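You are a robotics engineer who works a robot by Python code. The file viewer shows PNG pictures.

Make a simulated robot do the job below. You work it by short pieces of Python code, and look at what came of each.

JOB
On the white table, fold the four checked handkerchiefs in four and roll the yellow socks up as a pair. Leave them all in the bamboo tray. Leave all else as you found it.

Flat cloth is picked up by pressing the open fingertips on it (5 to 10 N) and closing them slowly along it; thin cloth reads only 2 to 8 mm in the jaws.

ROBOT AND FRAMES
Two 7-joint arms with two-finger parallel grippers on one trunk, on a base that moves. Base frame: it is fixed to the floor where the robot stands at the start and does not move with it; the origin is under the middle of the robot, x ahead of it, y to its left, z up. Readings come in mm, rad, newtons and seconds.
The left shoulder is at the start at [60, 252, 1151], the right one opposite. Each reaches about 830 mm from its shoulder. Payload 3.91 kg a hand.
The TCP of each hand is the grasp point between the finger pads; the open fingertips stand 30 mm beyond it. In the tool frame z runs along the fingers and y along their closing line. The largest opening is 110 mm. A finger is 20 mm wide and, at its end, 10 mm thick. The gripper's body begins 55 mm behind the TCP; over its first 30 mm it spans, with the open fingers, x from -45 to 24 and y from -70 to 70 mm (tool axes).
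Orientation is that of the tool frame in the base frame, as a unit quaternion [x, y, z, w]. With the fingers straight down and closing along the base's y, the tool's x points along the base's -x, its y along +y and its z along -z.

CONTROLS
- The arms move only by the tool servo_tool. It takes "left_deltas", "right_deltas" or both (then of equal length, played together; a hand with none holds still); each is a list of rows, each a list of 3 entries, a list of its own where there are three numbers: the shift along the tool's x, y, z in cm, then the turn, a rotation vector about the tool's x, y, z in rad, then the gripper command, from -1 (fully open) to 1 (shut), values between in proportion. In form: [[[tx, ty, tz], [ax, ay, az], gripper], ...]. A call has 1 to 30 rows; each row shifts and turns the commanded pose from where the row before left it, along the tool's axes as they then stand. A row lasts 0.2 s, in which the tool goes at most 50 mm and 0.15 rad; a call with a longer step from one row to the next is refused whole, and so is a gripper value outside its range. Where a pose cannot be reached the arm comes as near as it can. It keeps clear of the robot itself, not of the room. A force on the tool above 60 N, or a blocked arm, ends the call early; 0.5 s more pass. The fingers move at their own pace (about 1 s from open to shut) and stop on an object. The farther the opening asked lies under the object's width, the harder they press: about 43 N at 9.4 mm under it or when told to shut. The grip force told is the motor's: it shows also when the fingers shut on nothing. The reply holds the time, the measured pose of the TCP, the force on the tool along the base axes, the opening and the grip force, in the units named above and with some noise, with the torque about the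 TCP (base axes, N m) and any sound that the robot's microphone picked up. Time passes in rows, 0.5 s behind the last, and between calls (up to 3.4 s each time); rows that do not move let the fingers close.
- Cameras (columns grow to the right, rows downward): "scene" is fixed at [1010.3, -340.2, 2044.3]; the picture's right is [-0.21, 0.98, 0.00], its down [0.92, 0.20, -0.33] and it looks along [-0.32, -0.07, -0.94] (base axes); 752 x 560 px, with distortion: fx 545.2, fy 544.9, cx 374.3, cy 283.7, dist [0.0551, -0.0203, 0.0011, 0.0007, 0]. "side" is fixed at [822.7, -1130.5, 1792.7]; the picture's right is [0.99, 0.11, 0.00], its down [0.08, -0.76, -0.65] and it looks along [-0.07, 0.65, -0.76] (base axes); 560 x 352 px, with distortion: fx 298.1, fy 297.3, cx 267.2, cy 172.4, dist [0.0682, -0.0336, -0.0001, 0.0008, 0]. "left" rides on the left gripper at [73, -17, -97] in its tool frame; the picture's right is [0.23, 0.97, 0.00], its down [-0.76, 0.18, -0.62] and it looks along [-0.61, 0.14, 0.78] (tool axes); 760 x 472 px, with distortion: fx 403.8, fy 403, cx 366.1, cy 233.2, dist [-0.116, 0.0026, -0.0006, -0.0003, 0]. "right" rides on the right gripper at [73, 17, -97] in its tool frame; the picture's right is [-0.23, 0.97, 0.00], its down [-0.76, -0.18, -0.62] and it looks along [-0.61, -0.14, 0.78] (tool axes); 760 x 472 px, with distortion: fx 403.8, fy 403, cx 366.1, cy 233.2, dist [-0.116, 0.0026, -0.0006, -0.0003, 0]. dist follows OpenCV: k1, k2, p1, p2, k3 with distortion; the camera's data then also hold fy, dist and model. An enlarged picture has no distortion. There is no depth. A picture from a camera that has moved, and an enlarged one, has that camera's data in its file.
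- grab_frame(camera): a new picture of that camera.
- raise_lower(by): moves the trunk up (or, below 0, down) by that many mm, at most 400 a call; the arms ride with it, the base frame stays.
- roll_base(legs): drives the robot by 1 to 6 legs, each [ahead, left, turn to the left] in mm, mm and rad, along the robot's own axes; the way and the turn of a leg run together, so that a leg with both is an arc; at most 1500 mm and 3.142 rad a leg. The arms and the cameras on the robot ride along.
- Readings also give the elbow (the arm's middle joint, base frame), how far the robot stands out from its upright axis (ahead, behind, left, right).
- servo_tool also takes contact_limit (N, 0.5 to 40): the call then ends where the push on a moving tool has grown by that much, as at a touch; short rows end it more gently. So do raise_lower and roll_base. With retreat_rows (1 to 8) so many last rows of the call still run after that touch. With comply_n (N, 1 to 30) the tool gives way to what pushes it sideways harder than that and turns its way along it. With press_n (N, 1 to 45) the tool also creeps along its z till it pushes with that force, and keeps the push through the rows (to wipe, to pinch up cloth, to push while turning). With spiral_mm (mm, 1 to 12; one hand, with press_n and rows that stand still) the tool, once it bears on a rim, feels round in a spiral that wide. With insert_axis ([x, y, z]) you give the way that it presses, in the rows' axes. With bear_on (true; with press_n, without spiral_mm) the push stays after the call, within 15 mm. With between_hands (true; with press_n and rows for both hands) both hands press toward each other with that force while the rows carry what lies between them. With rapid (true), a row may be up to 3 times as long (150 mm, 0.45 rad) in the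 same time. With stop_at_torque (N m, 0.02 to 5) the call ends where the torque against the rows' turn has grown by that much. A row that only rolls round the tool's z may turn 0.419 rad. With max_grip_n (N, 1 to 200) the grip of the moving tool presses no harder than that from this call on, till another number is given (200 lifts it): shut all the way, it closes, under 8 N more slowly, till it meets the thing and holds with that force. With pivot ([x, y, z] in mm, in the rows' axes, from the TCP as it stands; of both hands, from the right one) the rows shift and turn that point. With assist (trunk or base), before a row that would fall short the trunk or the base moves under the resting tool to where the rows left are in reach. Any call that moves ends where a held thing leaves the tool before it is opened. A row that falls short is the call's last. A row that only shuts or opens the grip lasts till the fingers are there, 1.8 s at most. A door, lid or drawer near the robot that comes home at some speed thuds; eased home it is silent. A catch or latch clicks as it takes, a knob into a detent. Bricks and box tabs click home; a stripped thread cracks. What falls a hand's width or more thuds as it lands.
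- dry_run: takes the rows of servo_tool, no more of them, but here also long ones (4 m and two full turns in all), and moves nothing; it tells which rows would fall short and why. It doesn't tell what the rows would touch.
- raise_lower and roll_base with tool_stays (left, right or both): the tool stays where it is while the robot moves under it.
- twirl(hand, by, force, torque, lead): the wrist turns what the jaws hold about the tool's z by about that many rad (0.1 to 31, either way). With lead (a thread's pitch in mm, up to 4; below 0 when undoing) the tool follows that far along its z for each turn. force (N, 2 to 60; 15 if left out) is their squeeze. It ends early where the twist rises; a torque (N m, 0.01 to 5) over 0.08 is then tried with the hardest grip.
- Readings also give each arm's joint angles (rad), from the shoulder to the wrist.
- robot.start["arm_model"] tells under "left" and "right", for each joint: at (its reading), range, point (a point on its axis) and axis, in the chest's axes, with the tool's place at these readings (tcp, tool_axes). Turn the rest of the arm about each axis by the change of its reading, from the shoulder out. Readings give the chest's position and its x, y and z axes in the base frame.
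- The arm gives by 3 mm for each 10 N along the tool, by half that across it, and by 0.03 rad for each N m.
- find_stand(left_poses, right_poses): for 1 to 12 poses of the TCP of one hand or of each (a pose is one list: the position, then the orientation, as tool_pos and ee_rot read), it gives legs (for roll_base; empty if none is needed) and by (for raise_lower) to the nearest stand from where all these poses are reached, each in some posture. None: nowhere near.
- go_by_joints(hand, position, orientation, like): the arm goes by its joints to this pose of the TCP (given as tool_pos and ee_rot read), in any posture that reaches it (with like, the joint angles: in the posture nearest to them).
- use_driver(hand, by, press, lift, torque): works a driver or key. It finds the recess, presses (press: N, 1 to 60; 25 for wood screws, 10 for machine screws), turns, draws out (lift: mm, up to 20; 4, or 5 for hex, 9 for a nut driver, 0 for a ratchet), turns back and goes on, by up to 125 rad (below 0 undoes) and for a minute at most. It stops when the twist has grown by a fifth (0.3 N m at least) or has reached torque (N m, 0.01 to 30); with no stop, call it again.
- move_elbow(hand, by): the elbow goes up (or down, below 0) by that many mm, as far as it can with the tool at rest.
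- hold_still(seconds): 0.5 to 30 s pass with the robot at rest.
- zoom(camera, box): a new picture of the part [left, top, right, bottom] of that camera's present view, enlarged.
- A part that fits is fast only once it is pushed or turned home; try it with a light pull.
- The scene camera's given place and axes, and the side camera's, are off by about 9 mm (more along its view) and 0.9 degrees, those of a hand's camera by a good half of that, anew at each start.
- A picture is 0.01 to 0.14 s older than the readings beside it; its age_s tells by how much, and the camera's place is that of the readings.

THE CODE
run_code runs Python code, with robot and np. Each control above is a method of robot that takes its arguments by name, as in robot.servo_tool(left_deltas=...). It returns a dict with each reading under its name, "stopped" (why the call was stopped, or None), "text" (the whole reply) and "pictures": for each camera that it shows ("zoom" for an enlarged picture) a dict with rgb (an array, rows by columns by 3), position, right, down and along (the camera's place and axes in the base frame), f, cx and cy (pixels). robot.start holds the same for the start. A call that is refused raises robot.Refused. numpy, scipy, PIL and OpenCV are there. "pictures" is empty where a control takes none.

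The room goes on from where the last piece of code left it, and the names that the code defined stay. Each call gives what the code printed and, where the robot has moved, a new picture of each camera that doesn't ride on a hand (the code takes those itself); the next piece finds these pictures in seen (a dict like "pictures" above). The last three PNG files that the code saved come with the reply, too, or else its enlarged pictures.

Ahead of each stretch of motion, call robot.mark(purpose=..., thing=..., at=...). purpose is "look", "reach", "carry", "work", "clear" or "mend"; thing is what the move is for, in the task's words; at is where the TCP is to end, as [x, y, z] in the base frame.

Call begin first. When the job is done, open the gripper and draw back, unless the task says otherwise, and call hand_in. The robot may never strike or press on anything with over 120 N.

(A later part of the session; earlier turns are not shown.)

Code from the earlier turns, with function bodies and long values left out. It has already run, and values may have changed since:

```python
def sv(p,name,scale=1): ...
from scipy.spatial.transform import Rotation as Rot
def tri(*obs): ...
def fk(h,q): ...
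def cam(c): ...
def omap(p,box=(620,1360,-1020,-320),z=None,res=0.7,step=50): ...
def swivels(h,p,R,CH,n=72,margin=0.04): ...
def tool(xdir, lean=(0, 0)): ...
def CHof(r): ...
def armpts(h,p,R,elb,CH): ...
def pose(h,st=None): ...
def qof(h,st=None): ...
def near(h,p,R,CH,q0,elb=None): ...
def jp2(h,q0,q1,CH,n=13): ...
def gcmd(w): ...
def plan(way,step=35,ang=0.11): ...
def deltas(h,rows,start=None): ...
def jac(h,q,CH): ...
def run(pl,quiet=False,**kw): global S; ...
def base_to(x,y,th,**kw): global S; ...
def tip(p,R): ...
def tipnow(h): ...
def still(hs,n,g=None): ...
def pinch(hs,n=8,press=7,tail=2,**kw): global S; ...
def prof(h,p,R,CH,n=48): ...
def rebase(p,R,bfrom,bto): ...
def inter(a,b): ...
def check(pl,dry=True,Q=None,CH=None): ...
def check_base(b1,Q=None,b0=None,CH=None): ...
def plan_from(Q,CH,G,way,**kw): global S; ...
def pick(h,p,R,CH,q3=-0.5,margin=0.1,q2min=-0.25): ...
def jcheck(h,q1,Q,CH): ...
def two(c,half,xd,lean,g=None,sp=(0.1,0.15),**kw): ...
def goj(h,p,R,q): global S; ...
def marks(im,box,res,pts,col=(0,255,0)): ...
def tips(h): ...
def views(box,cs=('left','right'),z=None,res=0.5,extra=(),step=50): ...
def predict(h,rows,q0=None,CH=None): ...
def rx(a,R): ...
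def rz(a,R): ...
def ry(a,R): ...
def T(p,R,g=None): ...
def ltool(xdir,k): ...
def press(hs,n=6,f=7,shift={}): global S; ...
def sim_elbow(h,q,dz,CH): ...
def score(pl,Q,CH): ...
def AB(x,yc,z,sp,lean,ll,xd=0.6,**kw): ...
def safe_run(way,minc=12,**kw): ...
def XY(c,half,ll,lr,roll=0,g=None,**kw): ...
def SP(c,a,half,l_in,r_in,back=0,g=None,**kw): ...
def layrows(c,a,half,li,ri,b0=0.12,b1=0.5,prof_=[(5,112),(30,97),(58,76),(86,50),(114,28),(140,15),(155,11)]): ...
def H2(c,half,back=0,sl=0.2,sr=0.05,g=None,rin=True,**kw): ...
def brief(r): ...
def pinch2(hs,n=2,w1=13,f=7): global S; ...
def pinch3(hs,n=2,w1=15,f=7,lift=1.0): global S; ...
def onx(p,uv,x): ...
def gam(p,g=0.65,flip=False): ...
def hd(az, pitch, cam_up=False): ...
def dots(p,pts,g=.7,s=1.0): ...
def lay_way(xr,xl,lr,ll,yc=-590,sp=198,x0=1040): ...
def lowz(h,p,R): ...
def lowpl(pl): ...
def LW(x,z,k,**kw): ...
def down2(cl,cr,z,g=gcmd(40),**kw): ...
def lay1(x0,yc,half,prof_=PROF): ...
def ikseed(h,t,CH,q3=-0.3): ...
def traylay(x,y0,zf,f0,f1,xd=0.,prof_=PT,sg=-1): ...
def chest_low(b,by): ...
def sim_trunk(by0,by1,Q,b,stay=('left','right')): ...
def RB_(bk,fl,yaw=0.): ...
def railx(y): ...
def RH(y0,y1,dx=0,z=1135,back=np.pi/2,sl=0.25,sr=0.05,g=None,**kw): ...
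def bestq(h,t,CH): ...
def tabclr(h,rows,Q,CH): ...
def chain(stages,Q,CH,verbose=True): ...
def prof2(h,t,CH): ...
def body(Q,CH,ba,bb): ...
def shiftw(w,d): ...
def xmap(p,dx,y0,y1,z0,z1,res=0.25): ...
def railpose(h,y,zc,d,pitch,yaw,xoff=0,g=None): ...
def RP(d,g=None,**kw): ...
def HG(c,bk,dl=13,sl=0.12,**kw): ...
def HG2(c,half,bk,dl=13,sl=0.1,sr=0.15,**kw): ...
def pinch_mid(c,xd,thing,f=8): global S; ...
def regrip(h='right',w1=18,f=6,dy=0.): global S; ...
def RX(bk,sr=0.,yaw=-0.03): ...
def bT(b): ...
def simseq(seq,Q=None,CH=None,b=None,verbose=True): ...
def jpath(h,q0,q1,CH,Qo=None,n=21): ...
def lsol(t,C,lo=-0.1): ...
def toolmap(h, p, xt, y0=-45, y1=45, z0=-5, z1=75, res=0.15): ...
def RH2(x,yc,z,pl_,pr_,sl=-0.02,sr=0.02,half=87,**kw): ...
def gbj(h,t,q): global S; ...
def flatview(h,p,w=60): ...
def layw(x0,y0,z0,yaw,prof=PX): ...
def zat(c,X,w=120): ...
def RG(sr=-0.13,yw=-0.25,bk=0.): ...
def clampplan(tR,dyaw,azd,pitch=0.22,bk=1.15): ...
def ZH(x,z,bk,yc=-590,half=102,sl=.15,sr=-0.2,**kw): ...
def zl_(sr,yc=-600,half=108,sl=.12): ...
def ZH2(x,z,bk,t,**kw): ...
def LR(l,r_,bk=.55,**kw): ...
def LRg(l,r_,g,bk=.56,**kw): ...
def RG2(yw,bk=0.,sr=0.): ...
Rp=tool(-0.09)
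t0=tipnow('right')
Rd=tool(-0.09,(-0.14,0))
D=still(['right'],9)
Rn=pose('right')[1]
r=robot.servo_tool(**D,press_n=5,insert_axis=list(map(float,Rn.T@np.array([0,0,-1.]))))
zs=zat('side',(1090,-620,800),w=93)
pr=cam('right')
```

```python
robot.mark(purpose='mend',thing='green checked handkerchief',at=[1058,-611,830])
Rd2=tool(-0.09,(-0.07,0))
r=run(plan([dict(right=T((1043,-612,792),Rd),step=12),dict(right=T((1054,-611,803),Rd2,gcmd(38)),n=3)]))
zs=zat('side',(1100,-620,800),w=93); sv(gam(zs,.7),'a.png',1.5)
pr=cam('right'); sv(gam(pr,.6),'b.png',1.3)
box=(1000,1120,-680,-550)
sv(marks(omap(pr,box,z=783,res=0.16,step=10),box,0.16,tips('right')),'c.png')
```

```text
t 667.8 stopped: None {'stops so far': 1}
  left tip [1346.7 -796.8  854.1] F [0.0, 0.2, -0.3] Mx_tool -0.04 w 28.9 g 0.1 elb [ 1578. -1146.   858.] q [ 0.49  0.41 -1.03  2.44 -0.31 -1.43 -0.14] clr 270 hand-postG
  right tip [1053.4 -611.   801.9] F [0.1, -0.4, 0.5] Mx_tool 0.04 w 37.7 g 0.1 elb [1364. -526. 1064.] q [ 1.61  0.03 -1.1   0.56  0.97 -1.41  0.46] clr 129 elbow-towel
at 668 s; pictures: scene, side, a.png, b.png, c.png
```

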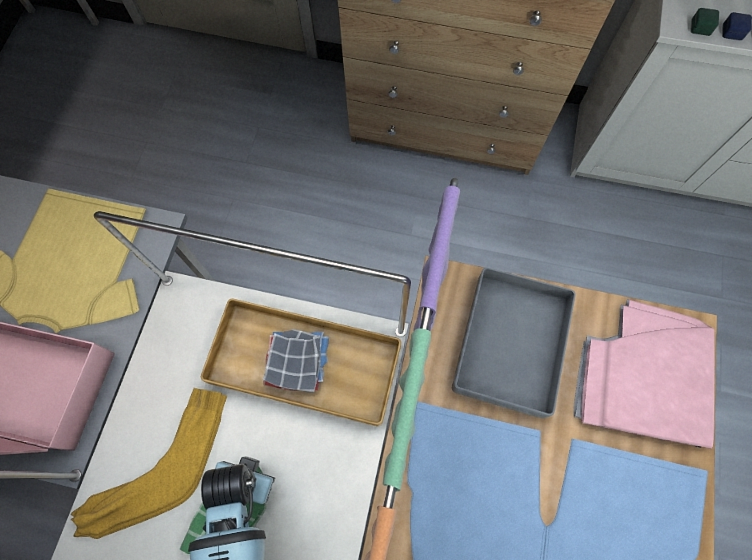

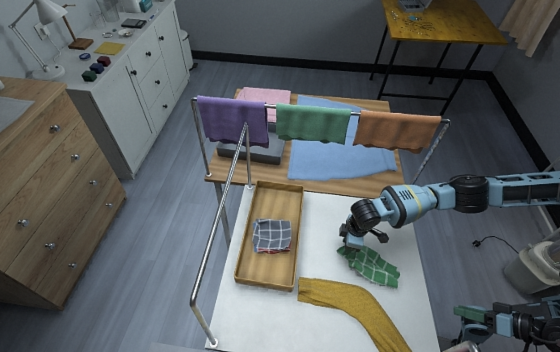

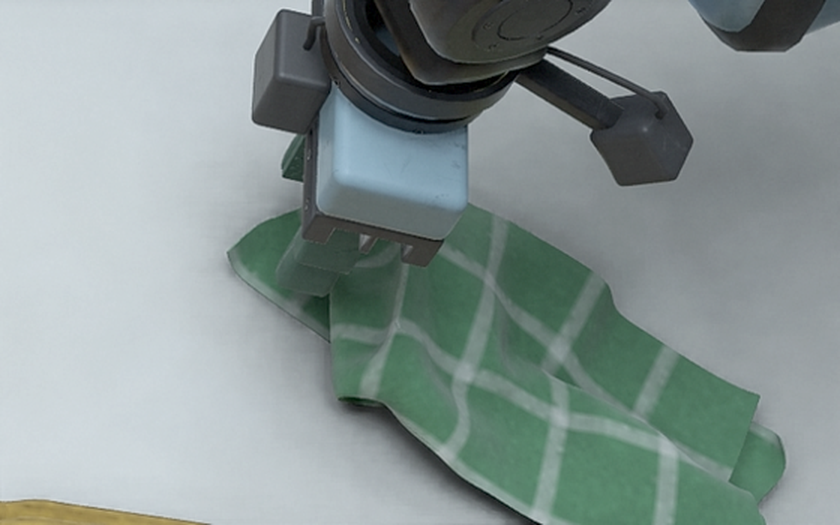

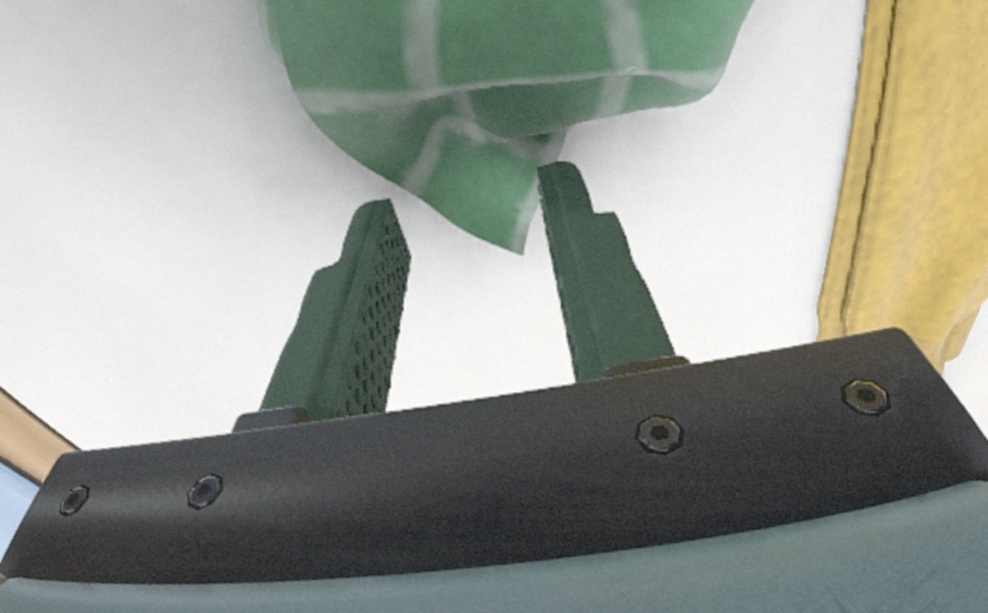

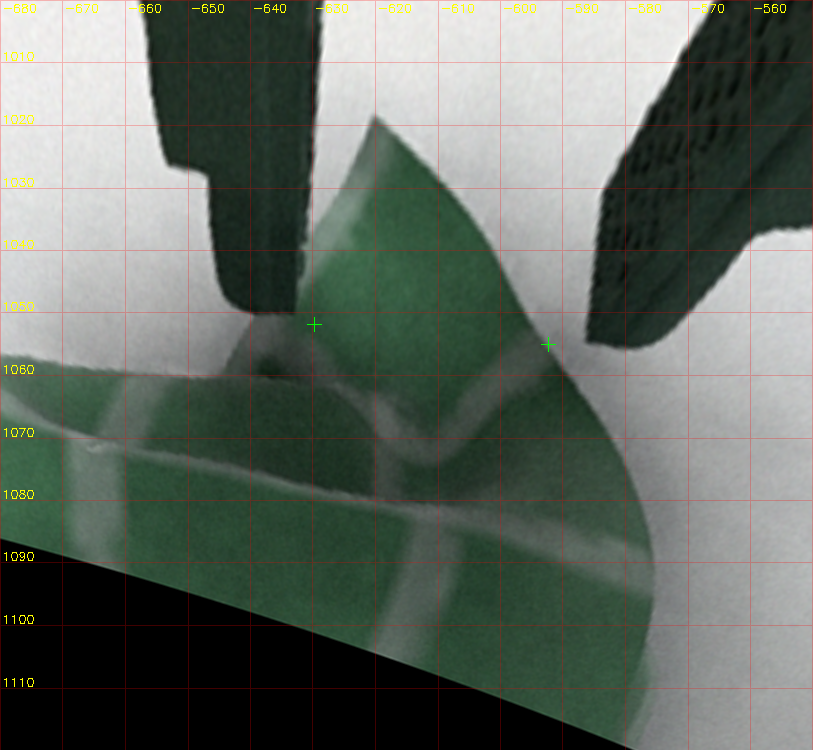

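```python
a_=-0.96; ln=-0.11*np.array([np.cos(a_),np.sin(a_)])+np.array([-.015,0])
Rq=tool(a_,tuple(ln))
w=[dict(right=T((1055,-609,812),tool(-.5,(-.08,.04)),gcmd(40)),ang=.14),dict(right=T((1058,-608,803),Rq),ang=.14)]
check(plan(w+[dict(right=T((1058,-608,778),Rq))]))
robot.mark(purpose='mend',thing='green checked handkerchief',at=[1060,-611,810])
r=run(plan(w))
zs=zat('side',(1100,-620,800),w=93); sv(gam(zs,.7),'a.png',1.5)
pr=cam('right'); sv(gam(pr,.6),'b.png',1.3)
sv(marks(omap(pr,box,z=783,res=0.16,step=10),box,0.16,tips('right')),'c.png')
```

```text
right 8 rows; min clear 125 elbow-towel @2; max err 0; end q [ 1.58 -0.02 -1.08  0.49  0.84 -1.4   1.34] elb [1367. -545. 1055.]
  arms apart 210 @7
dry: every row is in reach
t 669.7 stopped: None {'stops so far': 1}
  left tip [1346.6 -796.8  854.1] F [-0.2, 0.2, -0.1] Mx_tool -0.01 w 28.9 g 0.1 elb [ 1578. -1146.   858.] q [ 0.49  0.41 -1.03  2.44 -0.31 -1.42 -0.14] clr 270 hand-postG
  right tip [1057.6 -607.7  802.9] F [0.3, -0.2, 0.6] Mx_tool -0.02 w 40.7 g 0.0 elb [1366. -533. 1058.] q [ 1.58  0.01 -1.04  0.59  0.81 -1.48  1.36] clr 136 elbow-towel
at 670 s; pictures: scene, side, a.png, b.png, c.png
```

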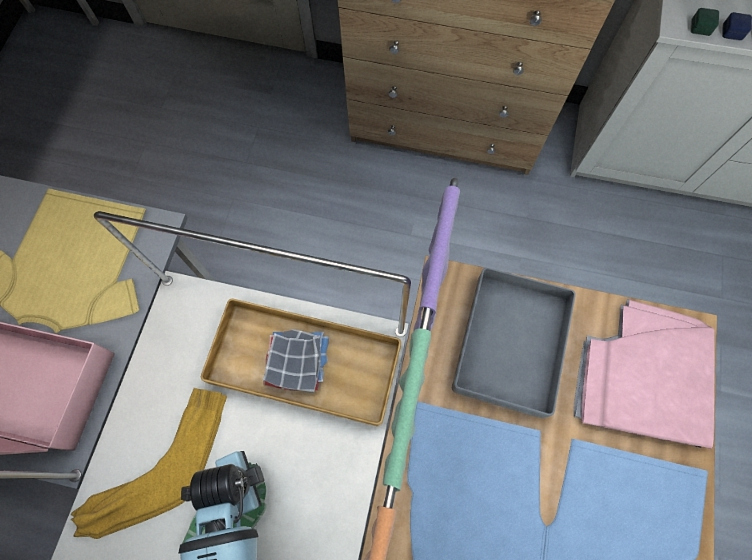

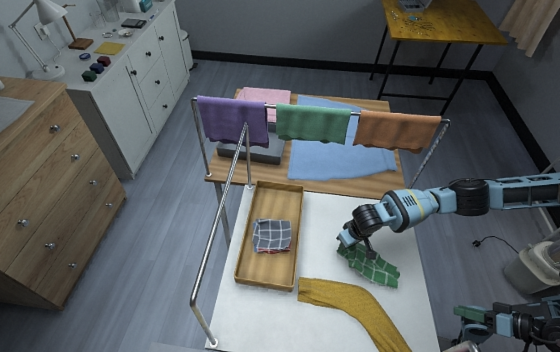

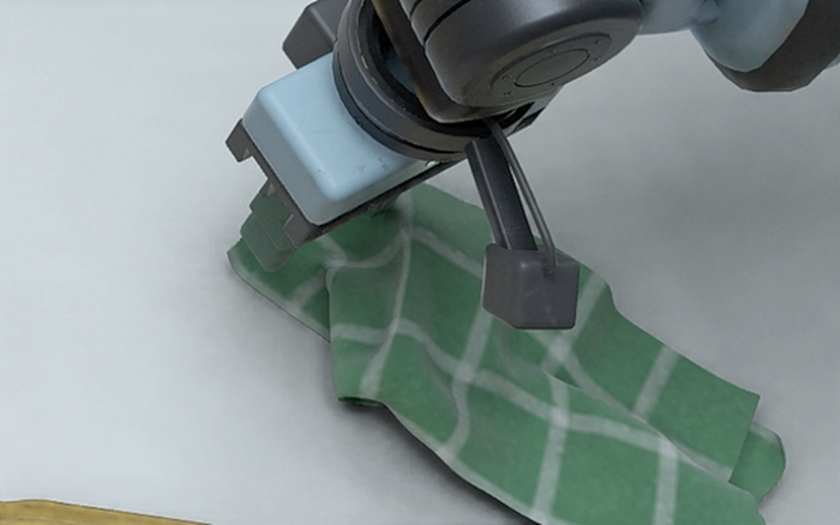

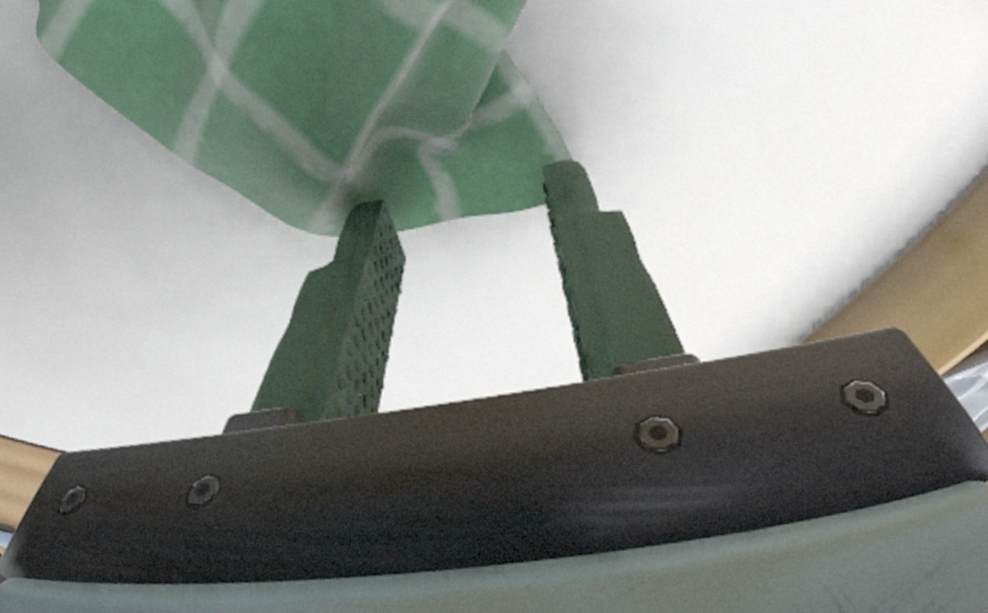

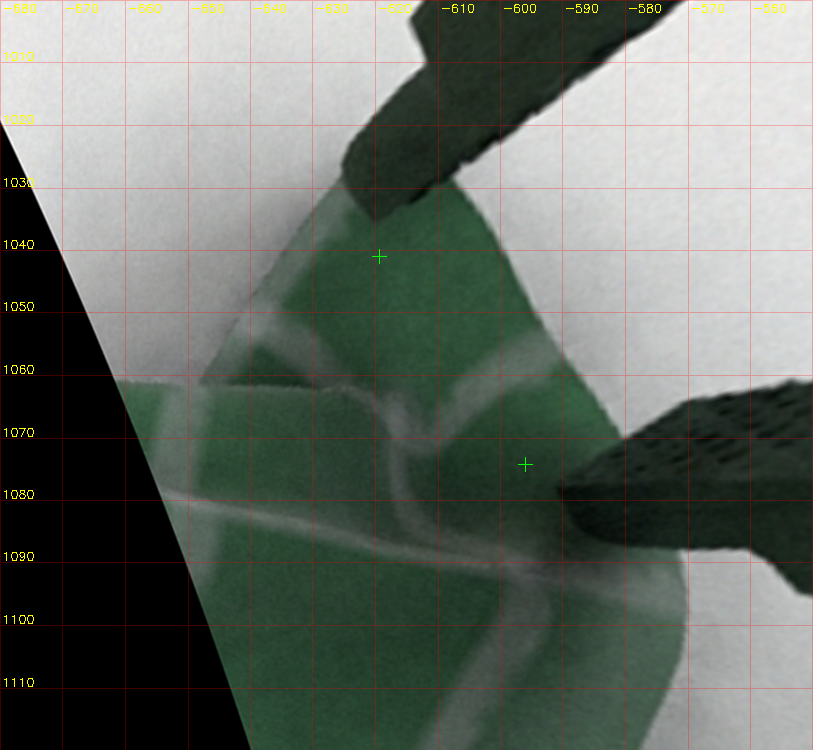

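```python
D=still(['right'],8); Rn=pose('right')[1]
D['right_deltas'][0][0]=list(map(float,Rn.T@np.array([-1,0,-9.])/10))
D['right_deltas'][1][0]=list(map(float,Rn.T@np.array([0,0,-8.])/10))
r=robot.servo_tool(**D,press_n=8); S=r; brief(r)
r=pinch3(['right'],n=6,w1=15,f=8)
pr=cam('right'); sv(gam(pr,.6),'b.png',1.3)
zs=zat('side',(1090,-620,800),w=93); sv(gam(zs,.7),'a.png',1.5)
```

```text
t 671.5 stopped: None {'stops so far': 1}
  left tip [1347.2 -797.2  854.2] F [-0.1, 0.2, -0.1] Mx_tool -0.01 w 28.9 g 0.1 elb [ 1578. -1146.   858.] q [ 0.49  0.41 -1.03  2.44 -0.31 -1.42 -0.14] clr 270 hand-postG
  right tip [1056.6 -607.3  781.1] F [0.1, -0.7, 8.5] Mx_tool 0.15 w 39.6 g 0.1 elb [1365. -555. 1061.] q [ 1.59 -0.06 -1.03  0.42  0.8  -1.39  1.3 ] clr 156 elbow-towel
slow: 678.5 [(14.8, 0.8)]
t 680.0 stopped: None {'stops so far': 1}
  left tip [1346.9 -797.   854.1] F [-0.3, 0.4, 0.0] Mx_tool -0.01 w 28.9 g 0.0 elb [ 1578. -1146.   858.] q [ 0.49  0.41 -1.03  2.44 -0.31 -1.43 -0.14] clr 270 hand-postG
  right tip [1055.9 -607.7  781.2] F [-0.2, 0.5, 6.5] Mx_tool -0.03 w 1.9 g 39.8 elb [1365. -553. 1059.] q [ 1.58 -0.05 -1.03  0.44  0.79 -1.4   1.3 ] clr 154 elbow-towel
at 680 s; pictures: scene, side, b.png, a.png
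```

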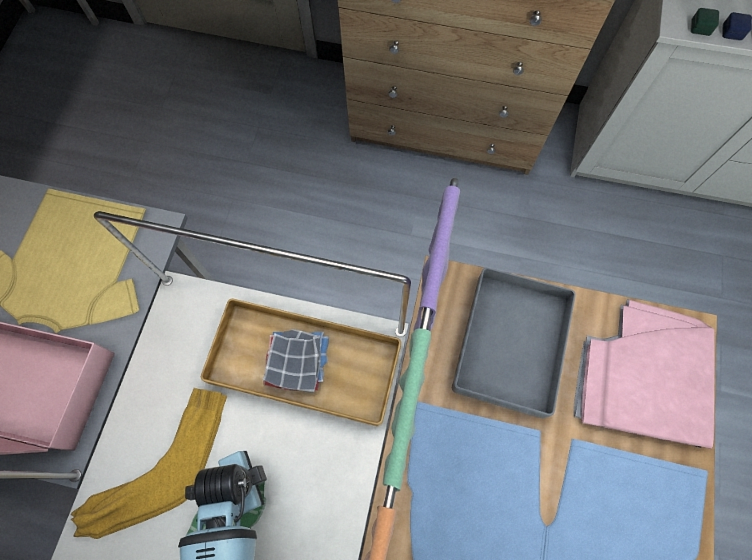

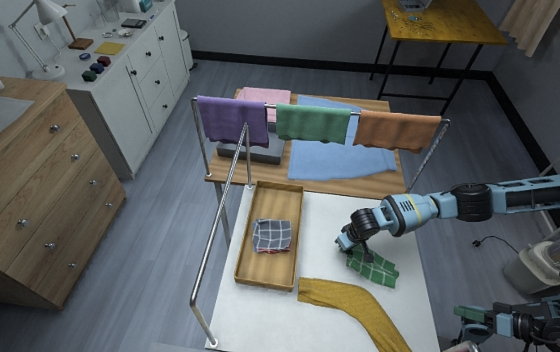

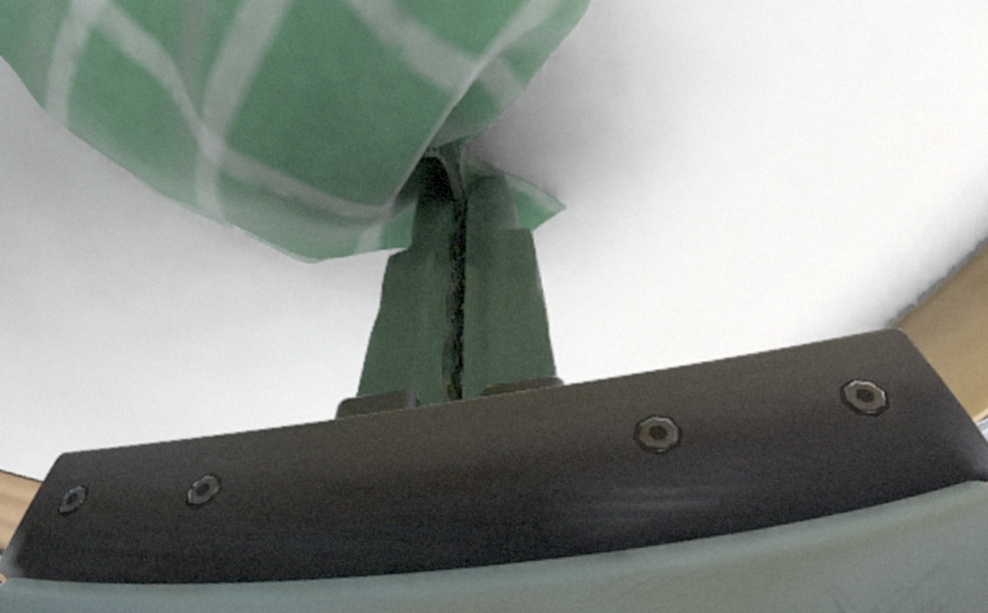

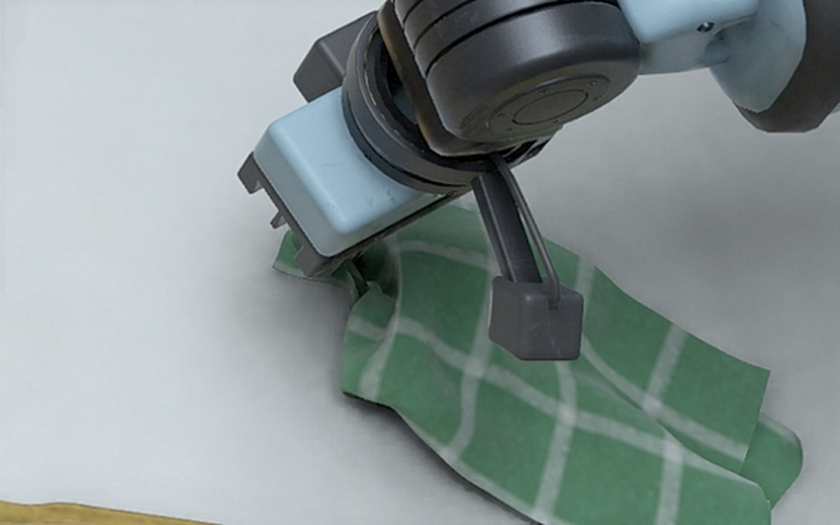

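```python
CH=CHof(S)
w1_=[dict(right=T((1062,-608,815),Rq),step=17),dict(right=T((1085,-608,880),RX(.25,0,.35)),step=25)]
Q1,_,_=simseq([('l1',w1_)])
w2_=[dict(right=T((1110,-605,990),RX(.6,-.1,.1))),dict(right=T((1130,-600,1115),RX(.95,-.15,0)))]
Q2,_,_=simseq([('l2',w2_)],Q1)
t=T((1130,-600,1115),RX(.95,-.15,0))
sw=swivels('right',t[0],t[1],CH)
L=[(q,e) for q,e in sw if q[1]+.38*q[0]>.137 and q[5]<0 and e[2]<1150]
for q,e in L[::2]:
    s,o=jpath('right',Q1['right'],q,CH,qof('left')); print(q.round(2),e.round(),s,[tuple(k[4].round()) for k in o[5:16:5]])
```

```text
l1       | r clr 67 elbow-postW tab 183 err 0 q6min -1.62 q4 0.59-1.26 end q3 -0.86 q5 0.84 q7 1.80 | apart 217 n 6
l2       | r clr 52 elbow-postW tab 208 err 0 q6min -1.63 q4 1.42-2.06 end q3 -0.63 q5 0.62 q7 2.31 | apart 245 n 8
[ 1.84  0.76 -1.18  2.06  0.83 -1.33  2.66] [1443. -307. 1146.] 25 fore-railW @16 tab 155 apart 249 [(np.float64(1067.0), np.float64(-596.0), np.float64(956.0)), (np.float64(1072.0), np.float64(-592.0), np.float64(1023.0)), (np.float64(1094.0), np.float64(-594.0), np.float64(1077.0))]
[ 1.67  0.69 -0.96  2.06  0.77 -1.44  2.55] [1436. -322. 1105.] 31 fore-postW @15 tab 155 apart 249 [(np.float64(1073.0), np.float64(-598.0), np.float64(947.0)), (np.float64(1078.0), np.float64(-593.0), np.float64(1011.0)), (np.float64(1097.0), np.float64(-594.0), np.float64(1068.0))]
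[ 1.53  0.6  -0.78  2.06  0.7  -1.54  2.43] [1430. -345. 1066.] 41 fore-postW @16 tab 155 apart 249 [(np.float64(1078.0), np.float64(-603.0), np.float64(941.0)), (np.float64(1083.0), np.float64(-599.0), np.float64(1002.0)), (np.float64(1101.0), np.float64(-598.0), np.float64(1061.0))]
[ 1.42  0.49 -0.63  2.06  0.61 -1.64  2.31] [1426. -374. 1032.] 50 elbow-postW @16 tab 155 apart 249 [(np.float64(1082.0), np.float64(-610.0), np.float64(937.0)), (np.float64(1087.0), np.float64(-609.0), np.float64(996.0)), (np.float64(1103.0), np.float64(-605.0), np.float64(1057.0))]
[ 1.33  0.37 -0.49  2.06  0.52 -1.72  2.18] [1423. -409. 1003.] 63 elbow-postW @13 tab 155 apart 245 [(np.float64(1084.0), np.float64(-619.0), np.float64(935.0)), (np.float64(1090.0), np.float64(-621.0), np.float64(995.0)), (np.float64(1105.0), np.float64(-614.0), np.float64(1056.0))]
[ 1.27  0.24 -0.38  2.06  0.41 -1.79  2.04] [1421. -448.  981.] 67 elbow-postW @0 tab 155 apart 238 [(np.float64(1085.0), np.float64(-630.0), np.float64(936.0)), (np.float64(1092.0), np.float64(-635.0), np.float64(997.0)), (np.float64(1106.0), np.float64(-625.0), np.float64(1058.0))]
[ 1.22  0.1  -0.27  2.06  0.29 -1.84  1.89] [1422. -490.  966.] 67 elbow-postW @0 tab 155 apart 231 [(np.float64(1085.0), np.float64(-641.0), np.float64(939.0)), (np.float64(1092.0), np.float64(-650.0), np.float64(1002.0)), (np.float64(1106.0), np.float64(-636.0), np.float64(1063.0))]
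[ 1.19 -0.04 -0.17  2.06  0.17 -1.88  1.73] [1423. -534.  958.] 67 elbow-postW @0 tab 155 apart 191 [(np.float64(1084.0), np.float64(-653.0), np.float64(944.0)), (np.float64(1090.0), np.float64(-666.0), np.float64(1012.0)), (np.float64(1105.0), np.float64(-647.0), np.float64(1073.0))]
[ 1.18 -0.18 -0.07  2.06  0.04 -1.89  1.57] [1426. -579.  957.] 67 elbow-postW @0 tab 155 apart 147 [(np.float64(1082.0), np.float64(-665.0), np.float64(951.0)), (np.float64(1087.0), np.float64(-681.0), np.float64(1025.0)), (np.float64(1102.0), np.float64(-657.0), np.float64(1085.0))]
at 680 s; pictures: none, as the robot has not moved
```

```python
robot.mark(purpose='mend',thing='green checked handkerchief',at=[float(v) for v in t[0].round()])
r=safe_run(w1_)
if r and not r['stopped'] and r['right_grip_width']>1:
    s,o=jpath('right',qof('right'),np.array([1.27,0.24,-0.38,2.06,0.41,-1.79,2.04]),CHof(S),qof('left')); print(s)
    if int(s.split()[0])>35: gbj('right',t,[1.27,0.24,-0.38,2.06,0.41,-1.79,2.04])
tp=tipnow('right')
zs=zat('side',tp-[0,0,160],w=190); sv(gam(zs,.7),'a.png',1.5)
pl_=cam('left'); sv(gam(pl_,.6,True),'b.png',1.3)
zc=zat('scene',tp-[0,0,170],w=190); sv(gam(zc,.8),'c.png',1.2)
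```

```text
clear/err {'right': (67, 0)}
t 681.9 stopped: None {'stops so far': 1}
  left tip [1346.6 -797.   853.9] F [0.0, 0.4, 0.0] Mx_tool -0.03 w 28.9 g 0.1 elb [ 1579. -1147.   859.] q [ 0.49  0.41 -1.03  2.44 -0.31 -1.42 -0.14] clr 270 hand-postG
  right tip [1086.1 -606.6  877.1] F [0.3, -0.3, 0.1] Mx_tool -0.04 w 1.9 g 39.9 elb [1400. -439. 1022.] q [ 1.44  0.29 -0.86  1.27  0.84 -1.61  1.81] clr 67 elbow-postW
67 elbow-postW @0 tab 152 apart 238
t 684.2 stopped: None {'stops so far': 1}
  left tip [1346.7 -797.1  854.2] F [-0.3, 0.1, -0.2] Mx_tool 0.01 w 28.9 g 0.0 elb [ 1578. -1146.   858.] q [ 0.49  0.41 -1.03  2.44 -0.31 -1.43 -0.14] clr 270 hand-postG
  right tip [1129.7 -599.5 1114.5] F [0.2, -0.4, 0.2] Mx_tool -0.03 w 1.9 g 40.2 elb [1438. -318. 1113.] q [ 1.7   0.71 -1.01  2.06  0.78 -1.42  2.57] clr 33 fore-railW
at 686 s; pictures: scene, side, a.png, b.png, c.png
```

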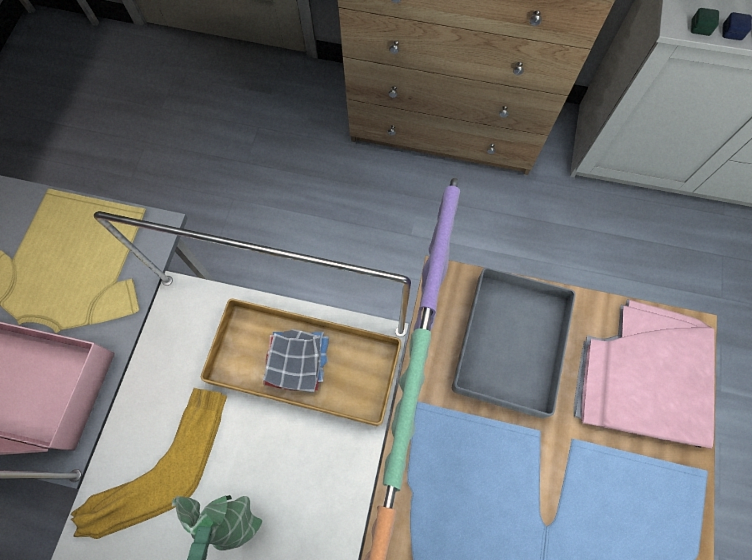

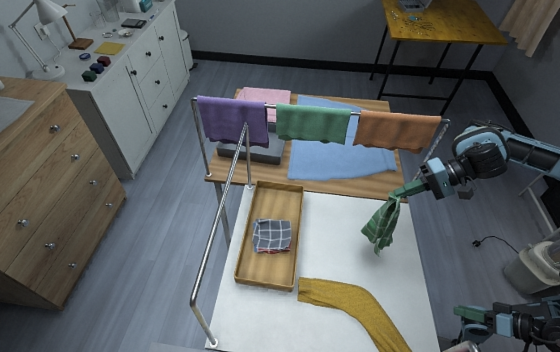

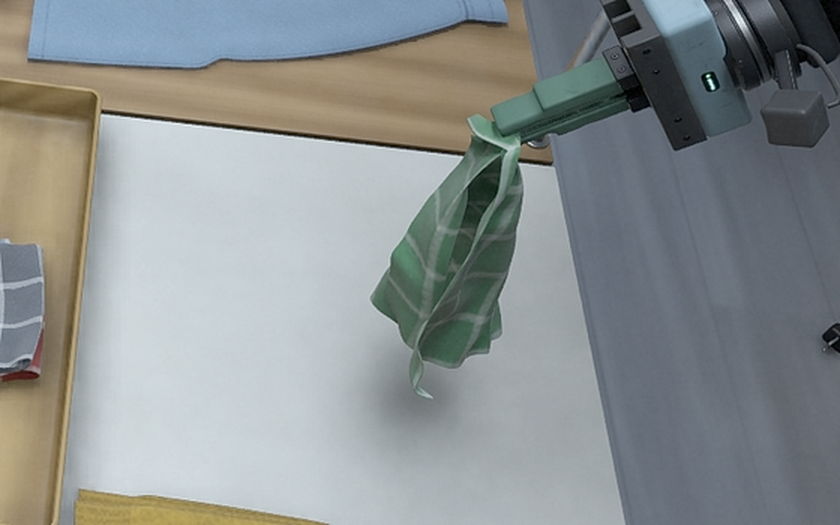

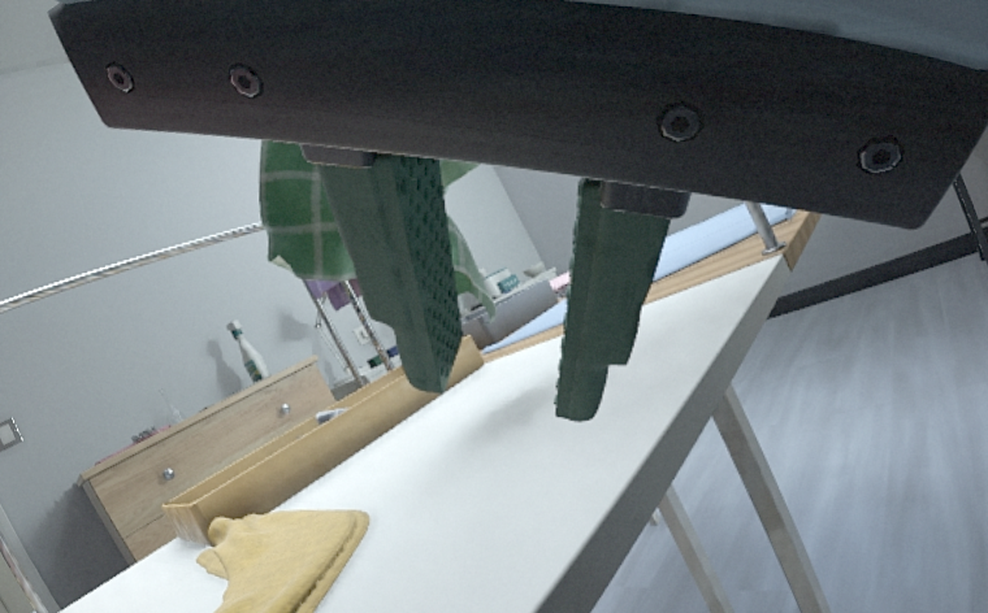

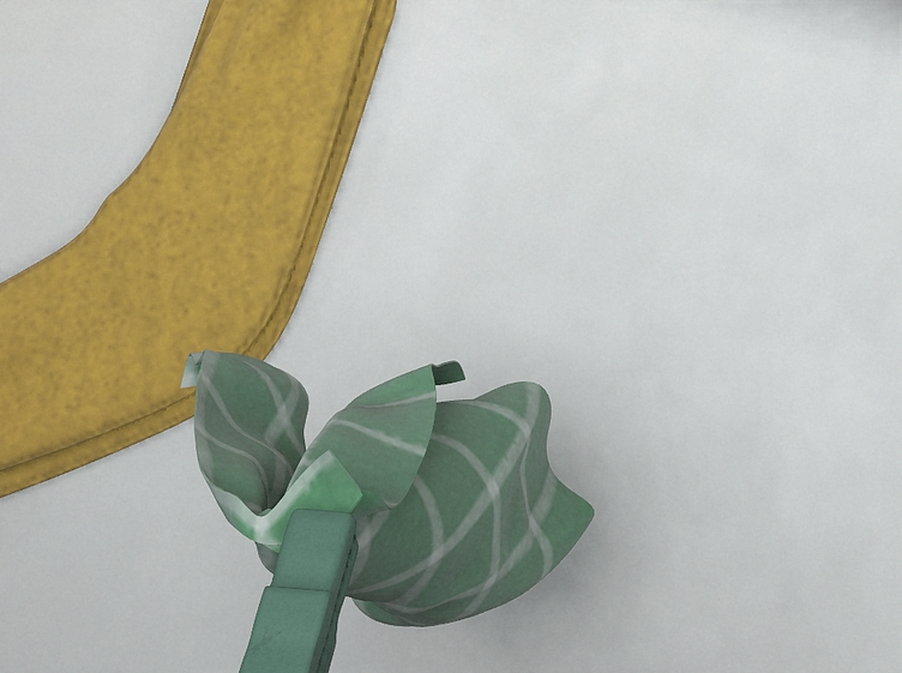

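```python
zs=zat('side',(1100,-620,900),w=93); sv(gam(zs,.7),'a.png',1.5)
zc=zat('scene',(1090,-630,900),w=125); sv(gam(zc,.8),'c.png',1.2)
zl=zat('left',(1090,-640,880),w=260); sv(gam(zl,.55,True),'b.png',1.3)
```

```text
at 689 s; pictures: a.png, c.png, b.png
```

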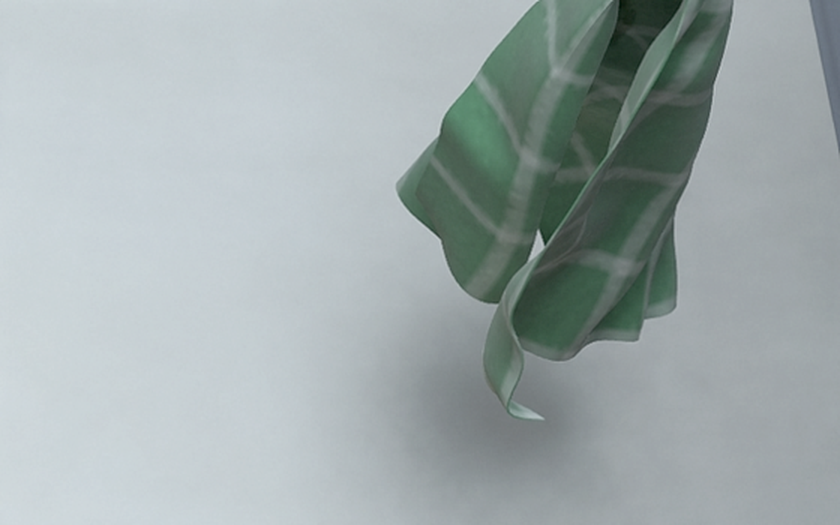

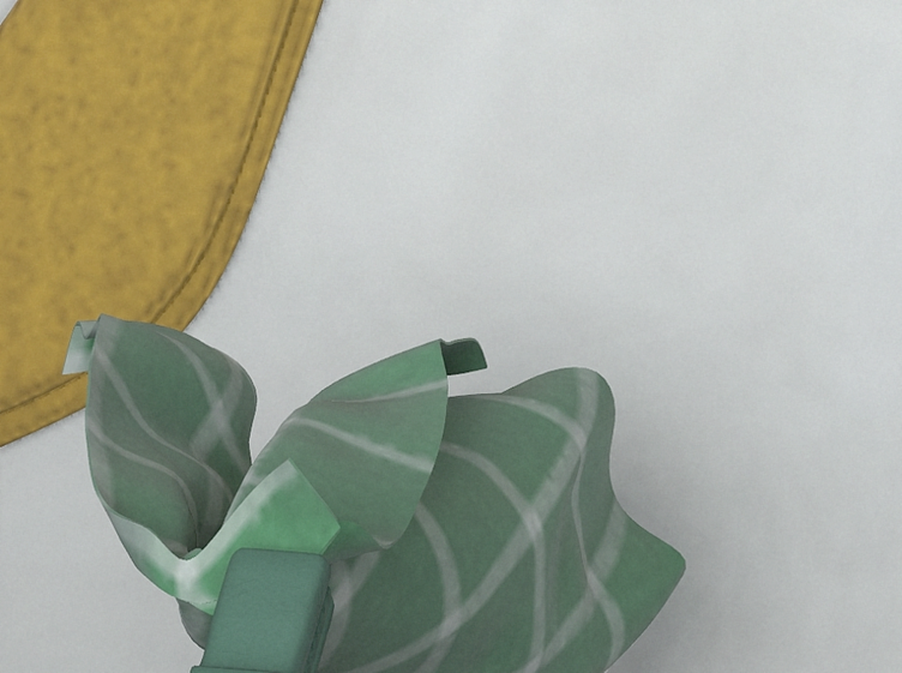

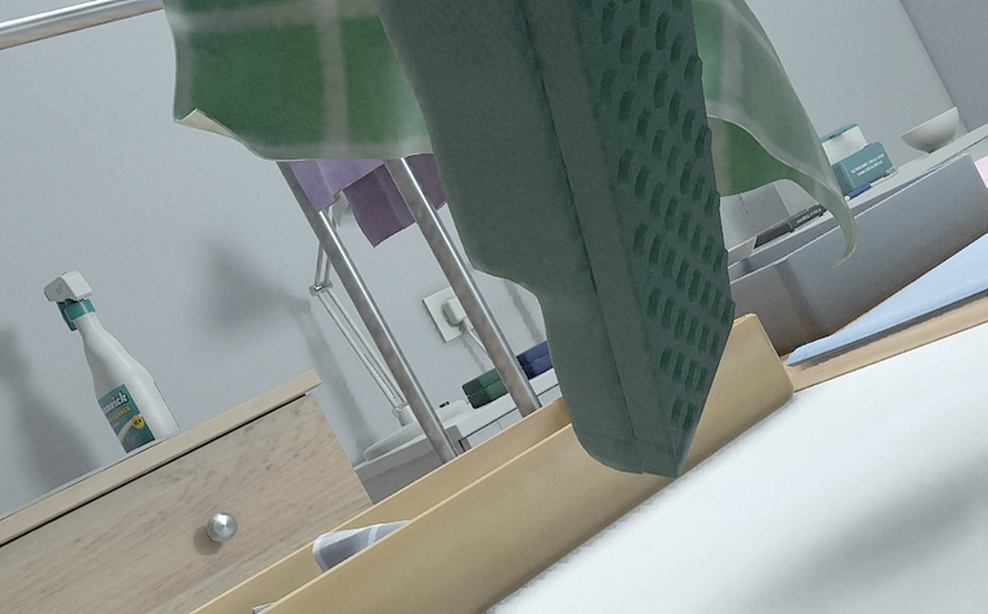

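```python
def fl(p,uv,s): H,W=p['rgb'].shape[:2]; return (W-1-uv[0]/s,H-1-uv[1]/s)
def sc(uv,s): return (uv[0]/s,uv[1]/s)
for nm,a,b_,c in [('tip',(63,373),(545,420),(193,110)),('bend',(78,322),(510,413),(175,121))]:
    print(nm,tri((zc,sc(a,1.2)),(zs,sc(b_,1.5)),(zl,fl(zl,c,1.3))), tri((zc,sc(a,1.2)),(zs,sc(b_,1.5)))[0].round())
print('C?',tri((zc,sc((487,367),1.2)),(zs,sc((440,240),1.5))),tri((zc,sc((487,367),1.2)),(zs,sc((397,187),1.5))))
print('right lobe',tri((zc,sc((685,562),1.2)),(zl,fl(zl,(855,250),1.3))))
print('hem',tri((zc,sc((103,316),1.2)),(zs,sc((499,312),1.5))),tri((zc,sc((103,316),1.2)),(zs,sc((484,355),1.5))))
print('lower hem',tri((zc,sc((238,372),1.2)),(zs,sc((560,360),1.5))),tri((zs,sc((560,360),1.5)),(zl,fl(zl,(345,160),1.3))))
```

```text
tip (array([1114.74, -709.8 ,  958.39]), [1.6, 2.3, 1.3]) [1114. -710.  962.]
bend (array([1102.68, -709.14,  959.93]), [2.1, 2.4, 1.2]) [1102. -709.  964.]
C? (array([1098.72, -616.51,  913.  ]), [4.7, 4.7]) (array([1088.45, -609.21,  932.17]), [4.4, 4.4])
right lobe (array([1140.93, -560.1 ,  843.98]), [4.9, 4.9])
hem (array([1094.3 , -691.58,  996.99]), [0.8, 0.8]) (array([1094.89, -697.59,  977.97]), [1.8, 1.8])
lower hem (array([1117.53, -675.24,  943.77]), [12.5, 12.5]) (array([1127.36, -680.91,  935.55]), [7.9, 7.9])
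at 689 s; pictures: none, as the robot has not moved
```

```python
RL=hd(1.95,.33); bend=np.array([1102,-709,961.])
tgtL=bend+14*RL[:,2]-8*RL[:,0]+np.array([2,0,0]); print(tgtL)
preL=tgtL-50*RL[:,2]
wpre=[dict(left=T((1230,-800,915),hd(2.35,.5),gcmd(38))),dict(left=T(preL,RL))]
wcl=[dict(left=T(tgtL,RL),step=13)]
RRc=hd(-2.15,.33,True)
RLu=H2((0,0,0),(0,108),back=.95,sl=.15)['left'][1]
wsw=[dict(left=T((1115,-725,1040),Rot.from_matrix(RL).__mul__(Rot.from_rotvec(.5*Rot.from_matrix(RL.T@RLu).as_rotvec())).as_matrix()),right=T((1125,-600,1045),RX(.95,-.4,.3))),dict(left=T((1130,-740,1115),RLu),right=T((1125,-620,975),RRc))]
wback=[dict(right=T(np.array((1125,-620,975))-55*RRc[:,2],RRc))]
Q1,_,_=simseq([('pre',wpre),('cl',wcl),('elbow','right',-120),('sw',wsw),('back',wback),('Z',[ZH(1200,252,.99)])])
```

```text
[1098.14 -694.29  964.03]
pre      | l clr 47 wrist-postG tab 127 err 0 q6min -1.38 q4 1.70-2.44 end q3 -0.63 q5 1.21 q7 -0.46 | apart 180 n 12
cl       | l clr 52 wrist-postG tab 130 err 0 q6min -0.85 q4 1.55-1.66 end q3 -0.67 q5 1.17 q7 -0.51 | apart 171 n 4
elbow right 38 fore-railW [ 1.33  0.36 -0.48  2.07  0.51 -1.73  2.17] [1423. -412. 1001.]
sw       | l clr 73 fore-postG tab 135 err 0 q6min -1.78 q4 1.62-1.88 end q3 -1.11 q5 0.48 q7 -0.31 | r clr 23 fore-postW tab 133 err 0 q6min -1.65 q4 1.70-2.06 end q3 -0.07 q5 1.23 q7 2.35 | apart 127 n 18
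back     | r clr 1 wrist-towel tab 138 err 0 q6min -1.38 q4 1.75-1.79 end q3 0.02 q5 1.32 q7 2.38 | apart 179 n 2
Z        | l clr 122 elbow-postG tab 221 err 0 q6min -1.86 q4 1.89-1.97 end q3 -1.32 q5 0.26 q7 -0.11 | r clr 4 wrist-towel tab 192 err 0 q6min -1.42 q4 1.83-2.31 end q3 -0.14 q5 0.72 q7 2.03 | apart 116 n 12
at 689 s; pictures: none, as the robot has not moved
```

```python
robot.mark(purpose='mend',thing='green checked handkerchief',at=[float(v) for v in T(tgtL,RL)[0].round()])
r=safe_run(wpre)
pl_=cam('left'); sv(dots(pl_,[tgtL,bend,(1114,-710,959)],g=.6,s=1.3)[::-1,::-1],'a.png')
zs=zat('side',(1100,-700,960),w=93); sv(dots(zs,[tipnow('left'),bend],g=.7,s=1.5),'b.png')
zc=zat('scene',(1100,-700,960),w=125); sv(dots(zc,[tipnow('left'),bend],g=.8,s=1.2),'c.png')
```

```text
clear/err {'left': (47, 0)}
t 691.6 stopped: None {'stops so far': 1}
  left tip [1116.1 -738.3  981.2] F [-0.2, 0.2, -0.1] Mx_tool 0.01 w 36.6 g 0.2 elb [ 1407. -1123.   937.] q [ 1.07  0.36 -0.61  1.71  1.19 -0.87 -0.46] clr 49 wrist-postG
  right tip [1130.  -600.  1114.4] F [0.4, -0.3, 0.1] Mx_tool -0.04 w 1.9 g 40.3 elb [1437. -319. 1113.] q [ 1.7   0.71 -1.01  2.06  0.78 -1.42  2.57] clr 34 fore-railW
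at 692 s; pictures: scene, side, a.png, b.png, c.png
```

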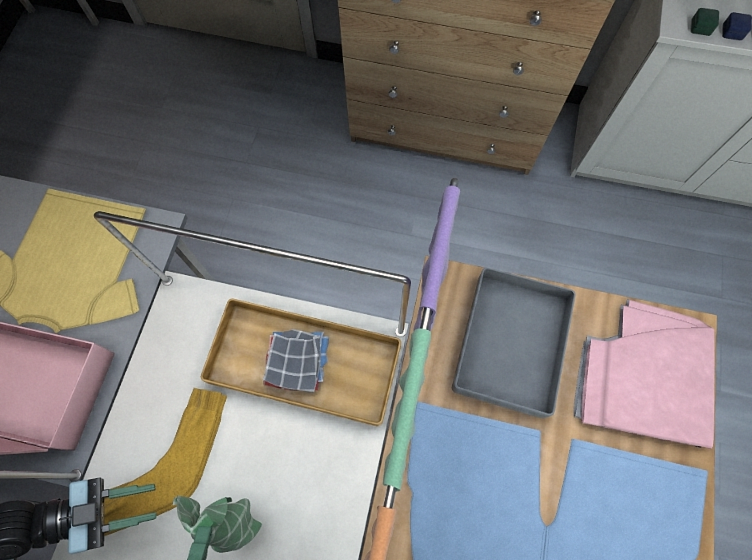

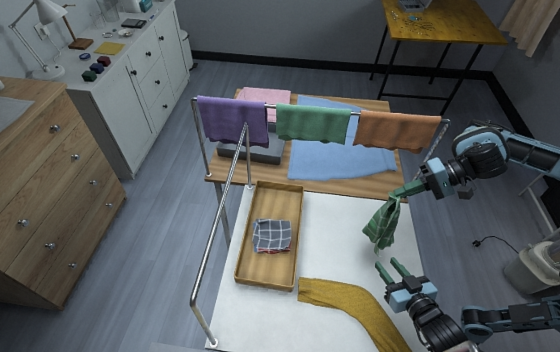

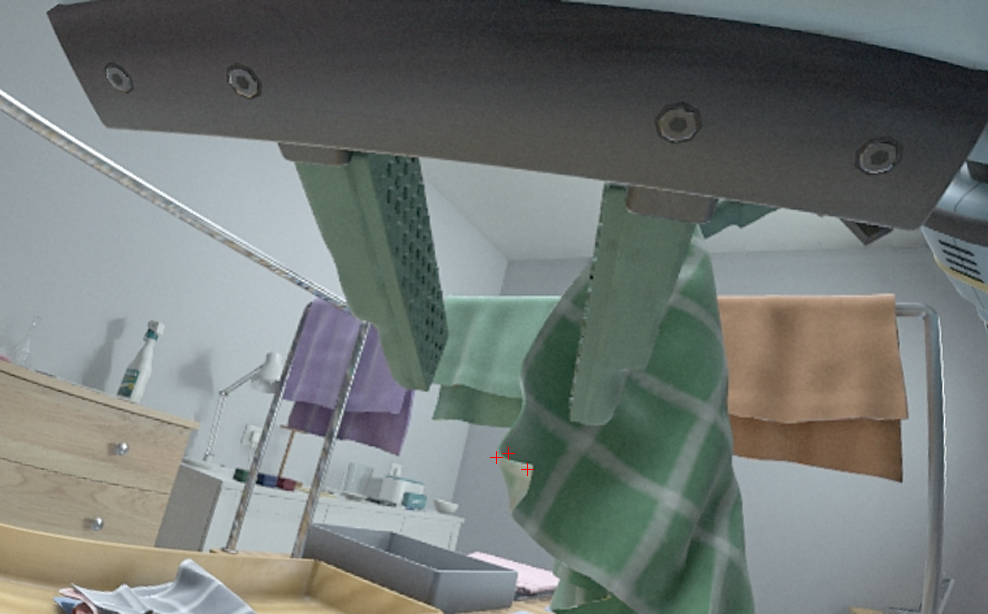

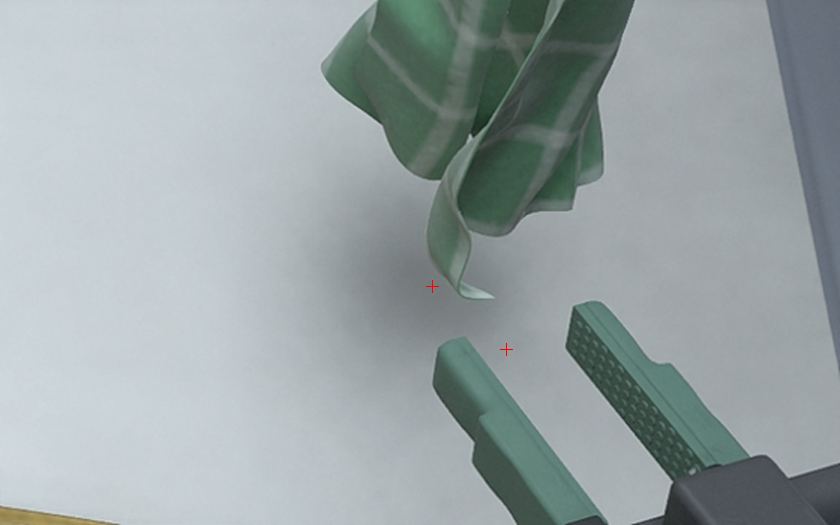

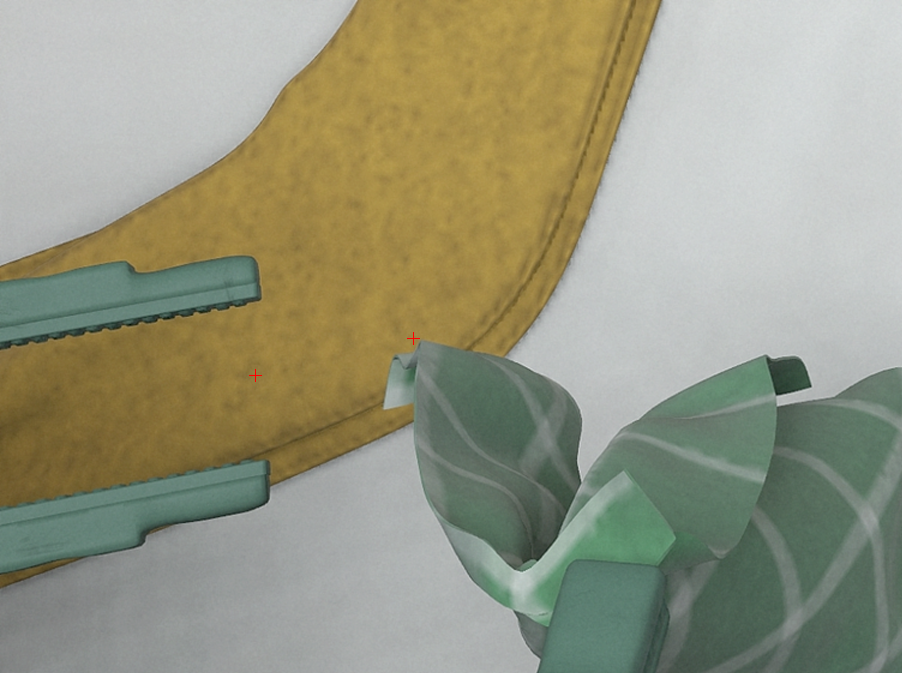

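```python
zl=zat('left',(1105,-705,965),w=190); sv(gam(zl,.55,True),'a.png',1.3)
sv(gam(zs,.7),'b.png',1.5)
```

```text
at 692 s; pictures: a.png, b.png
```

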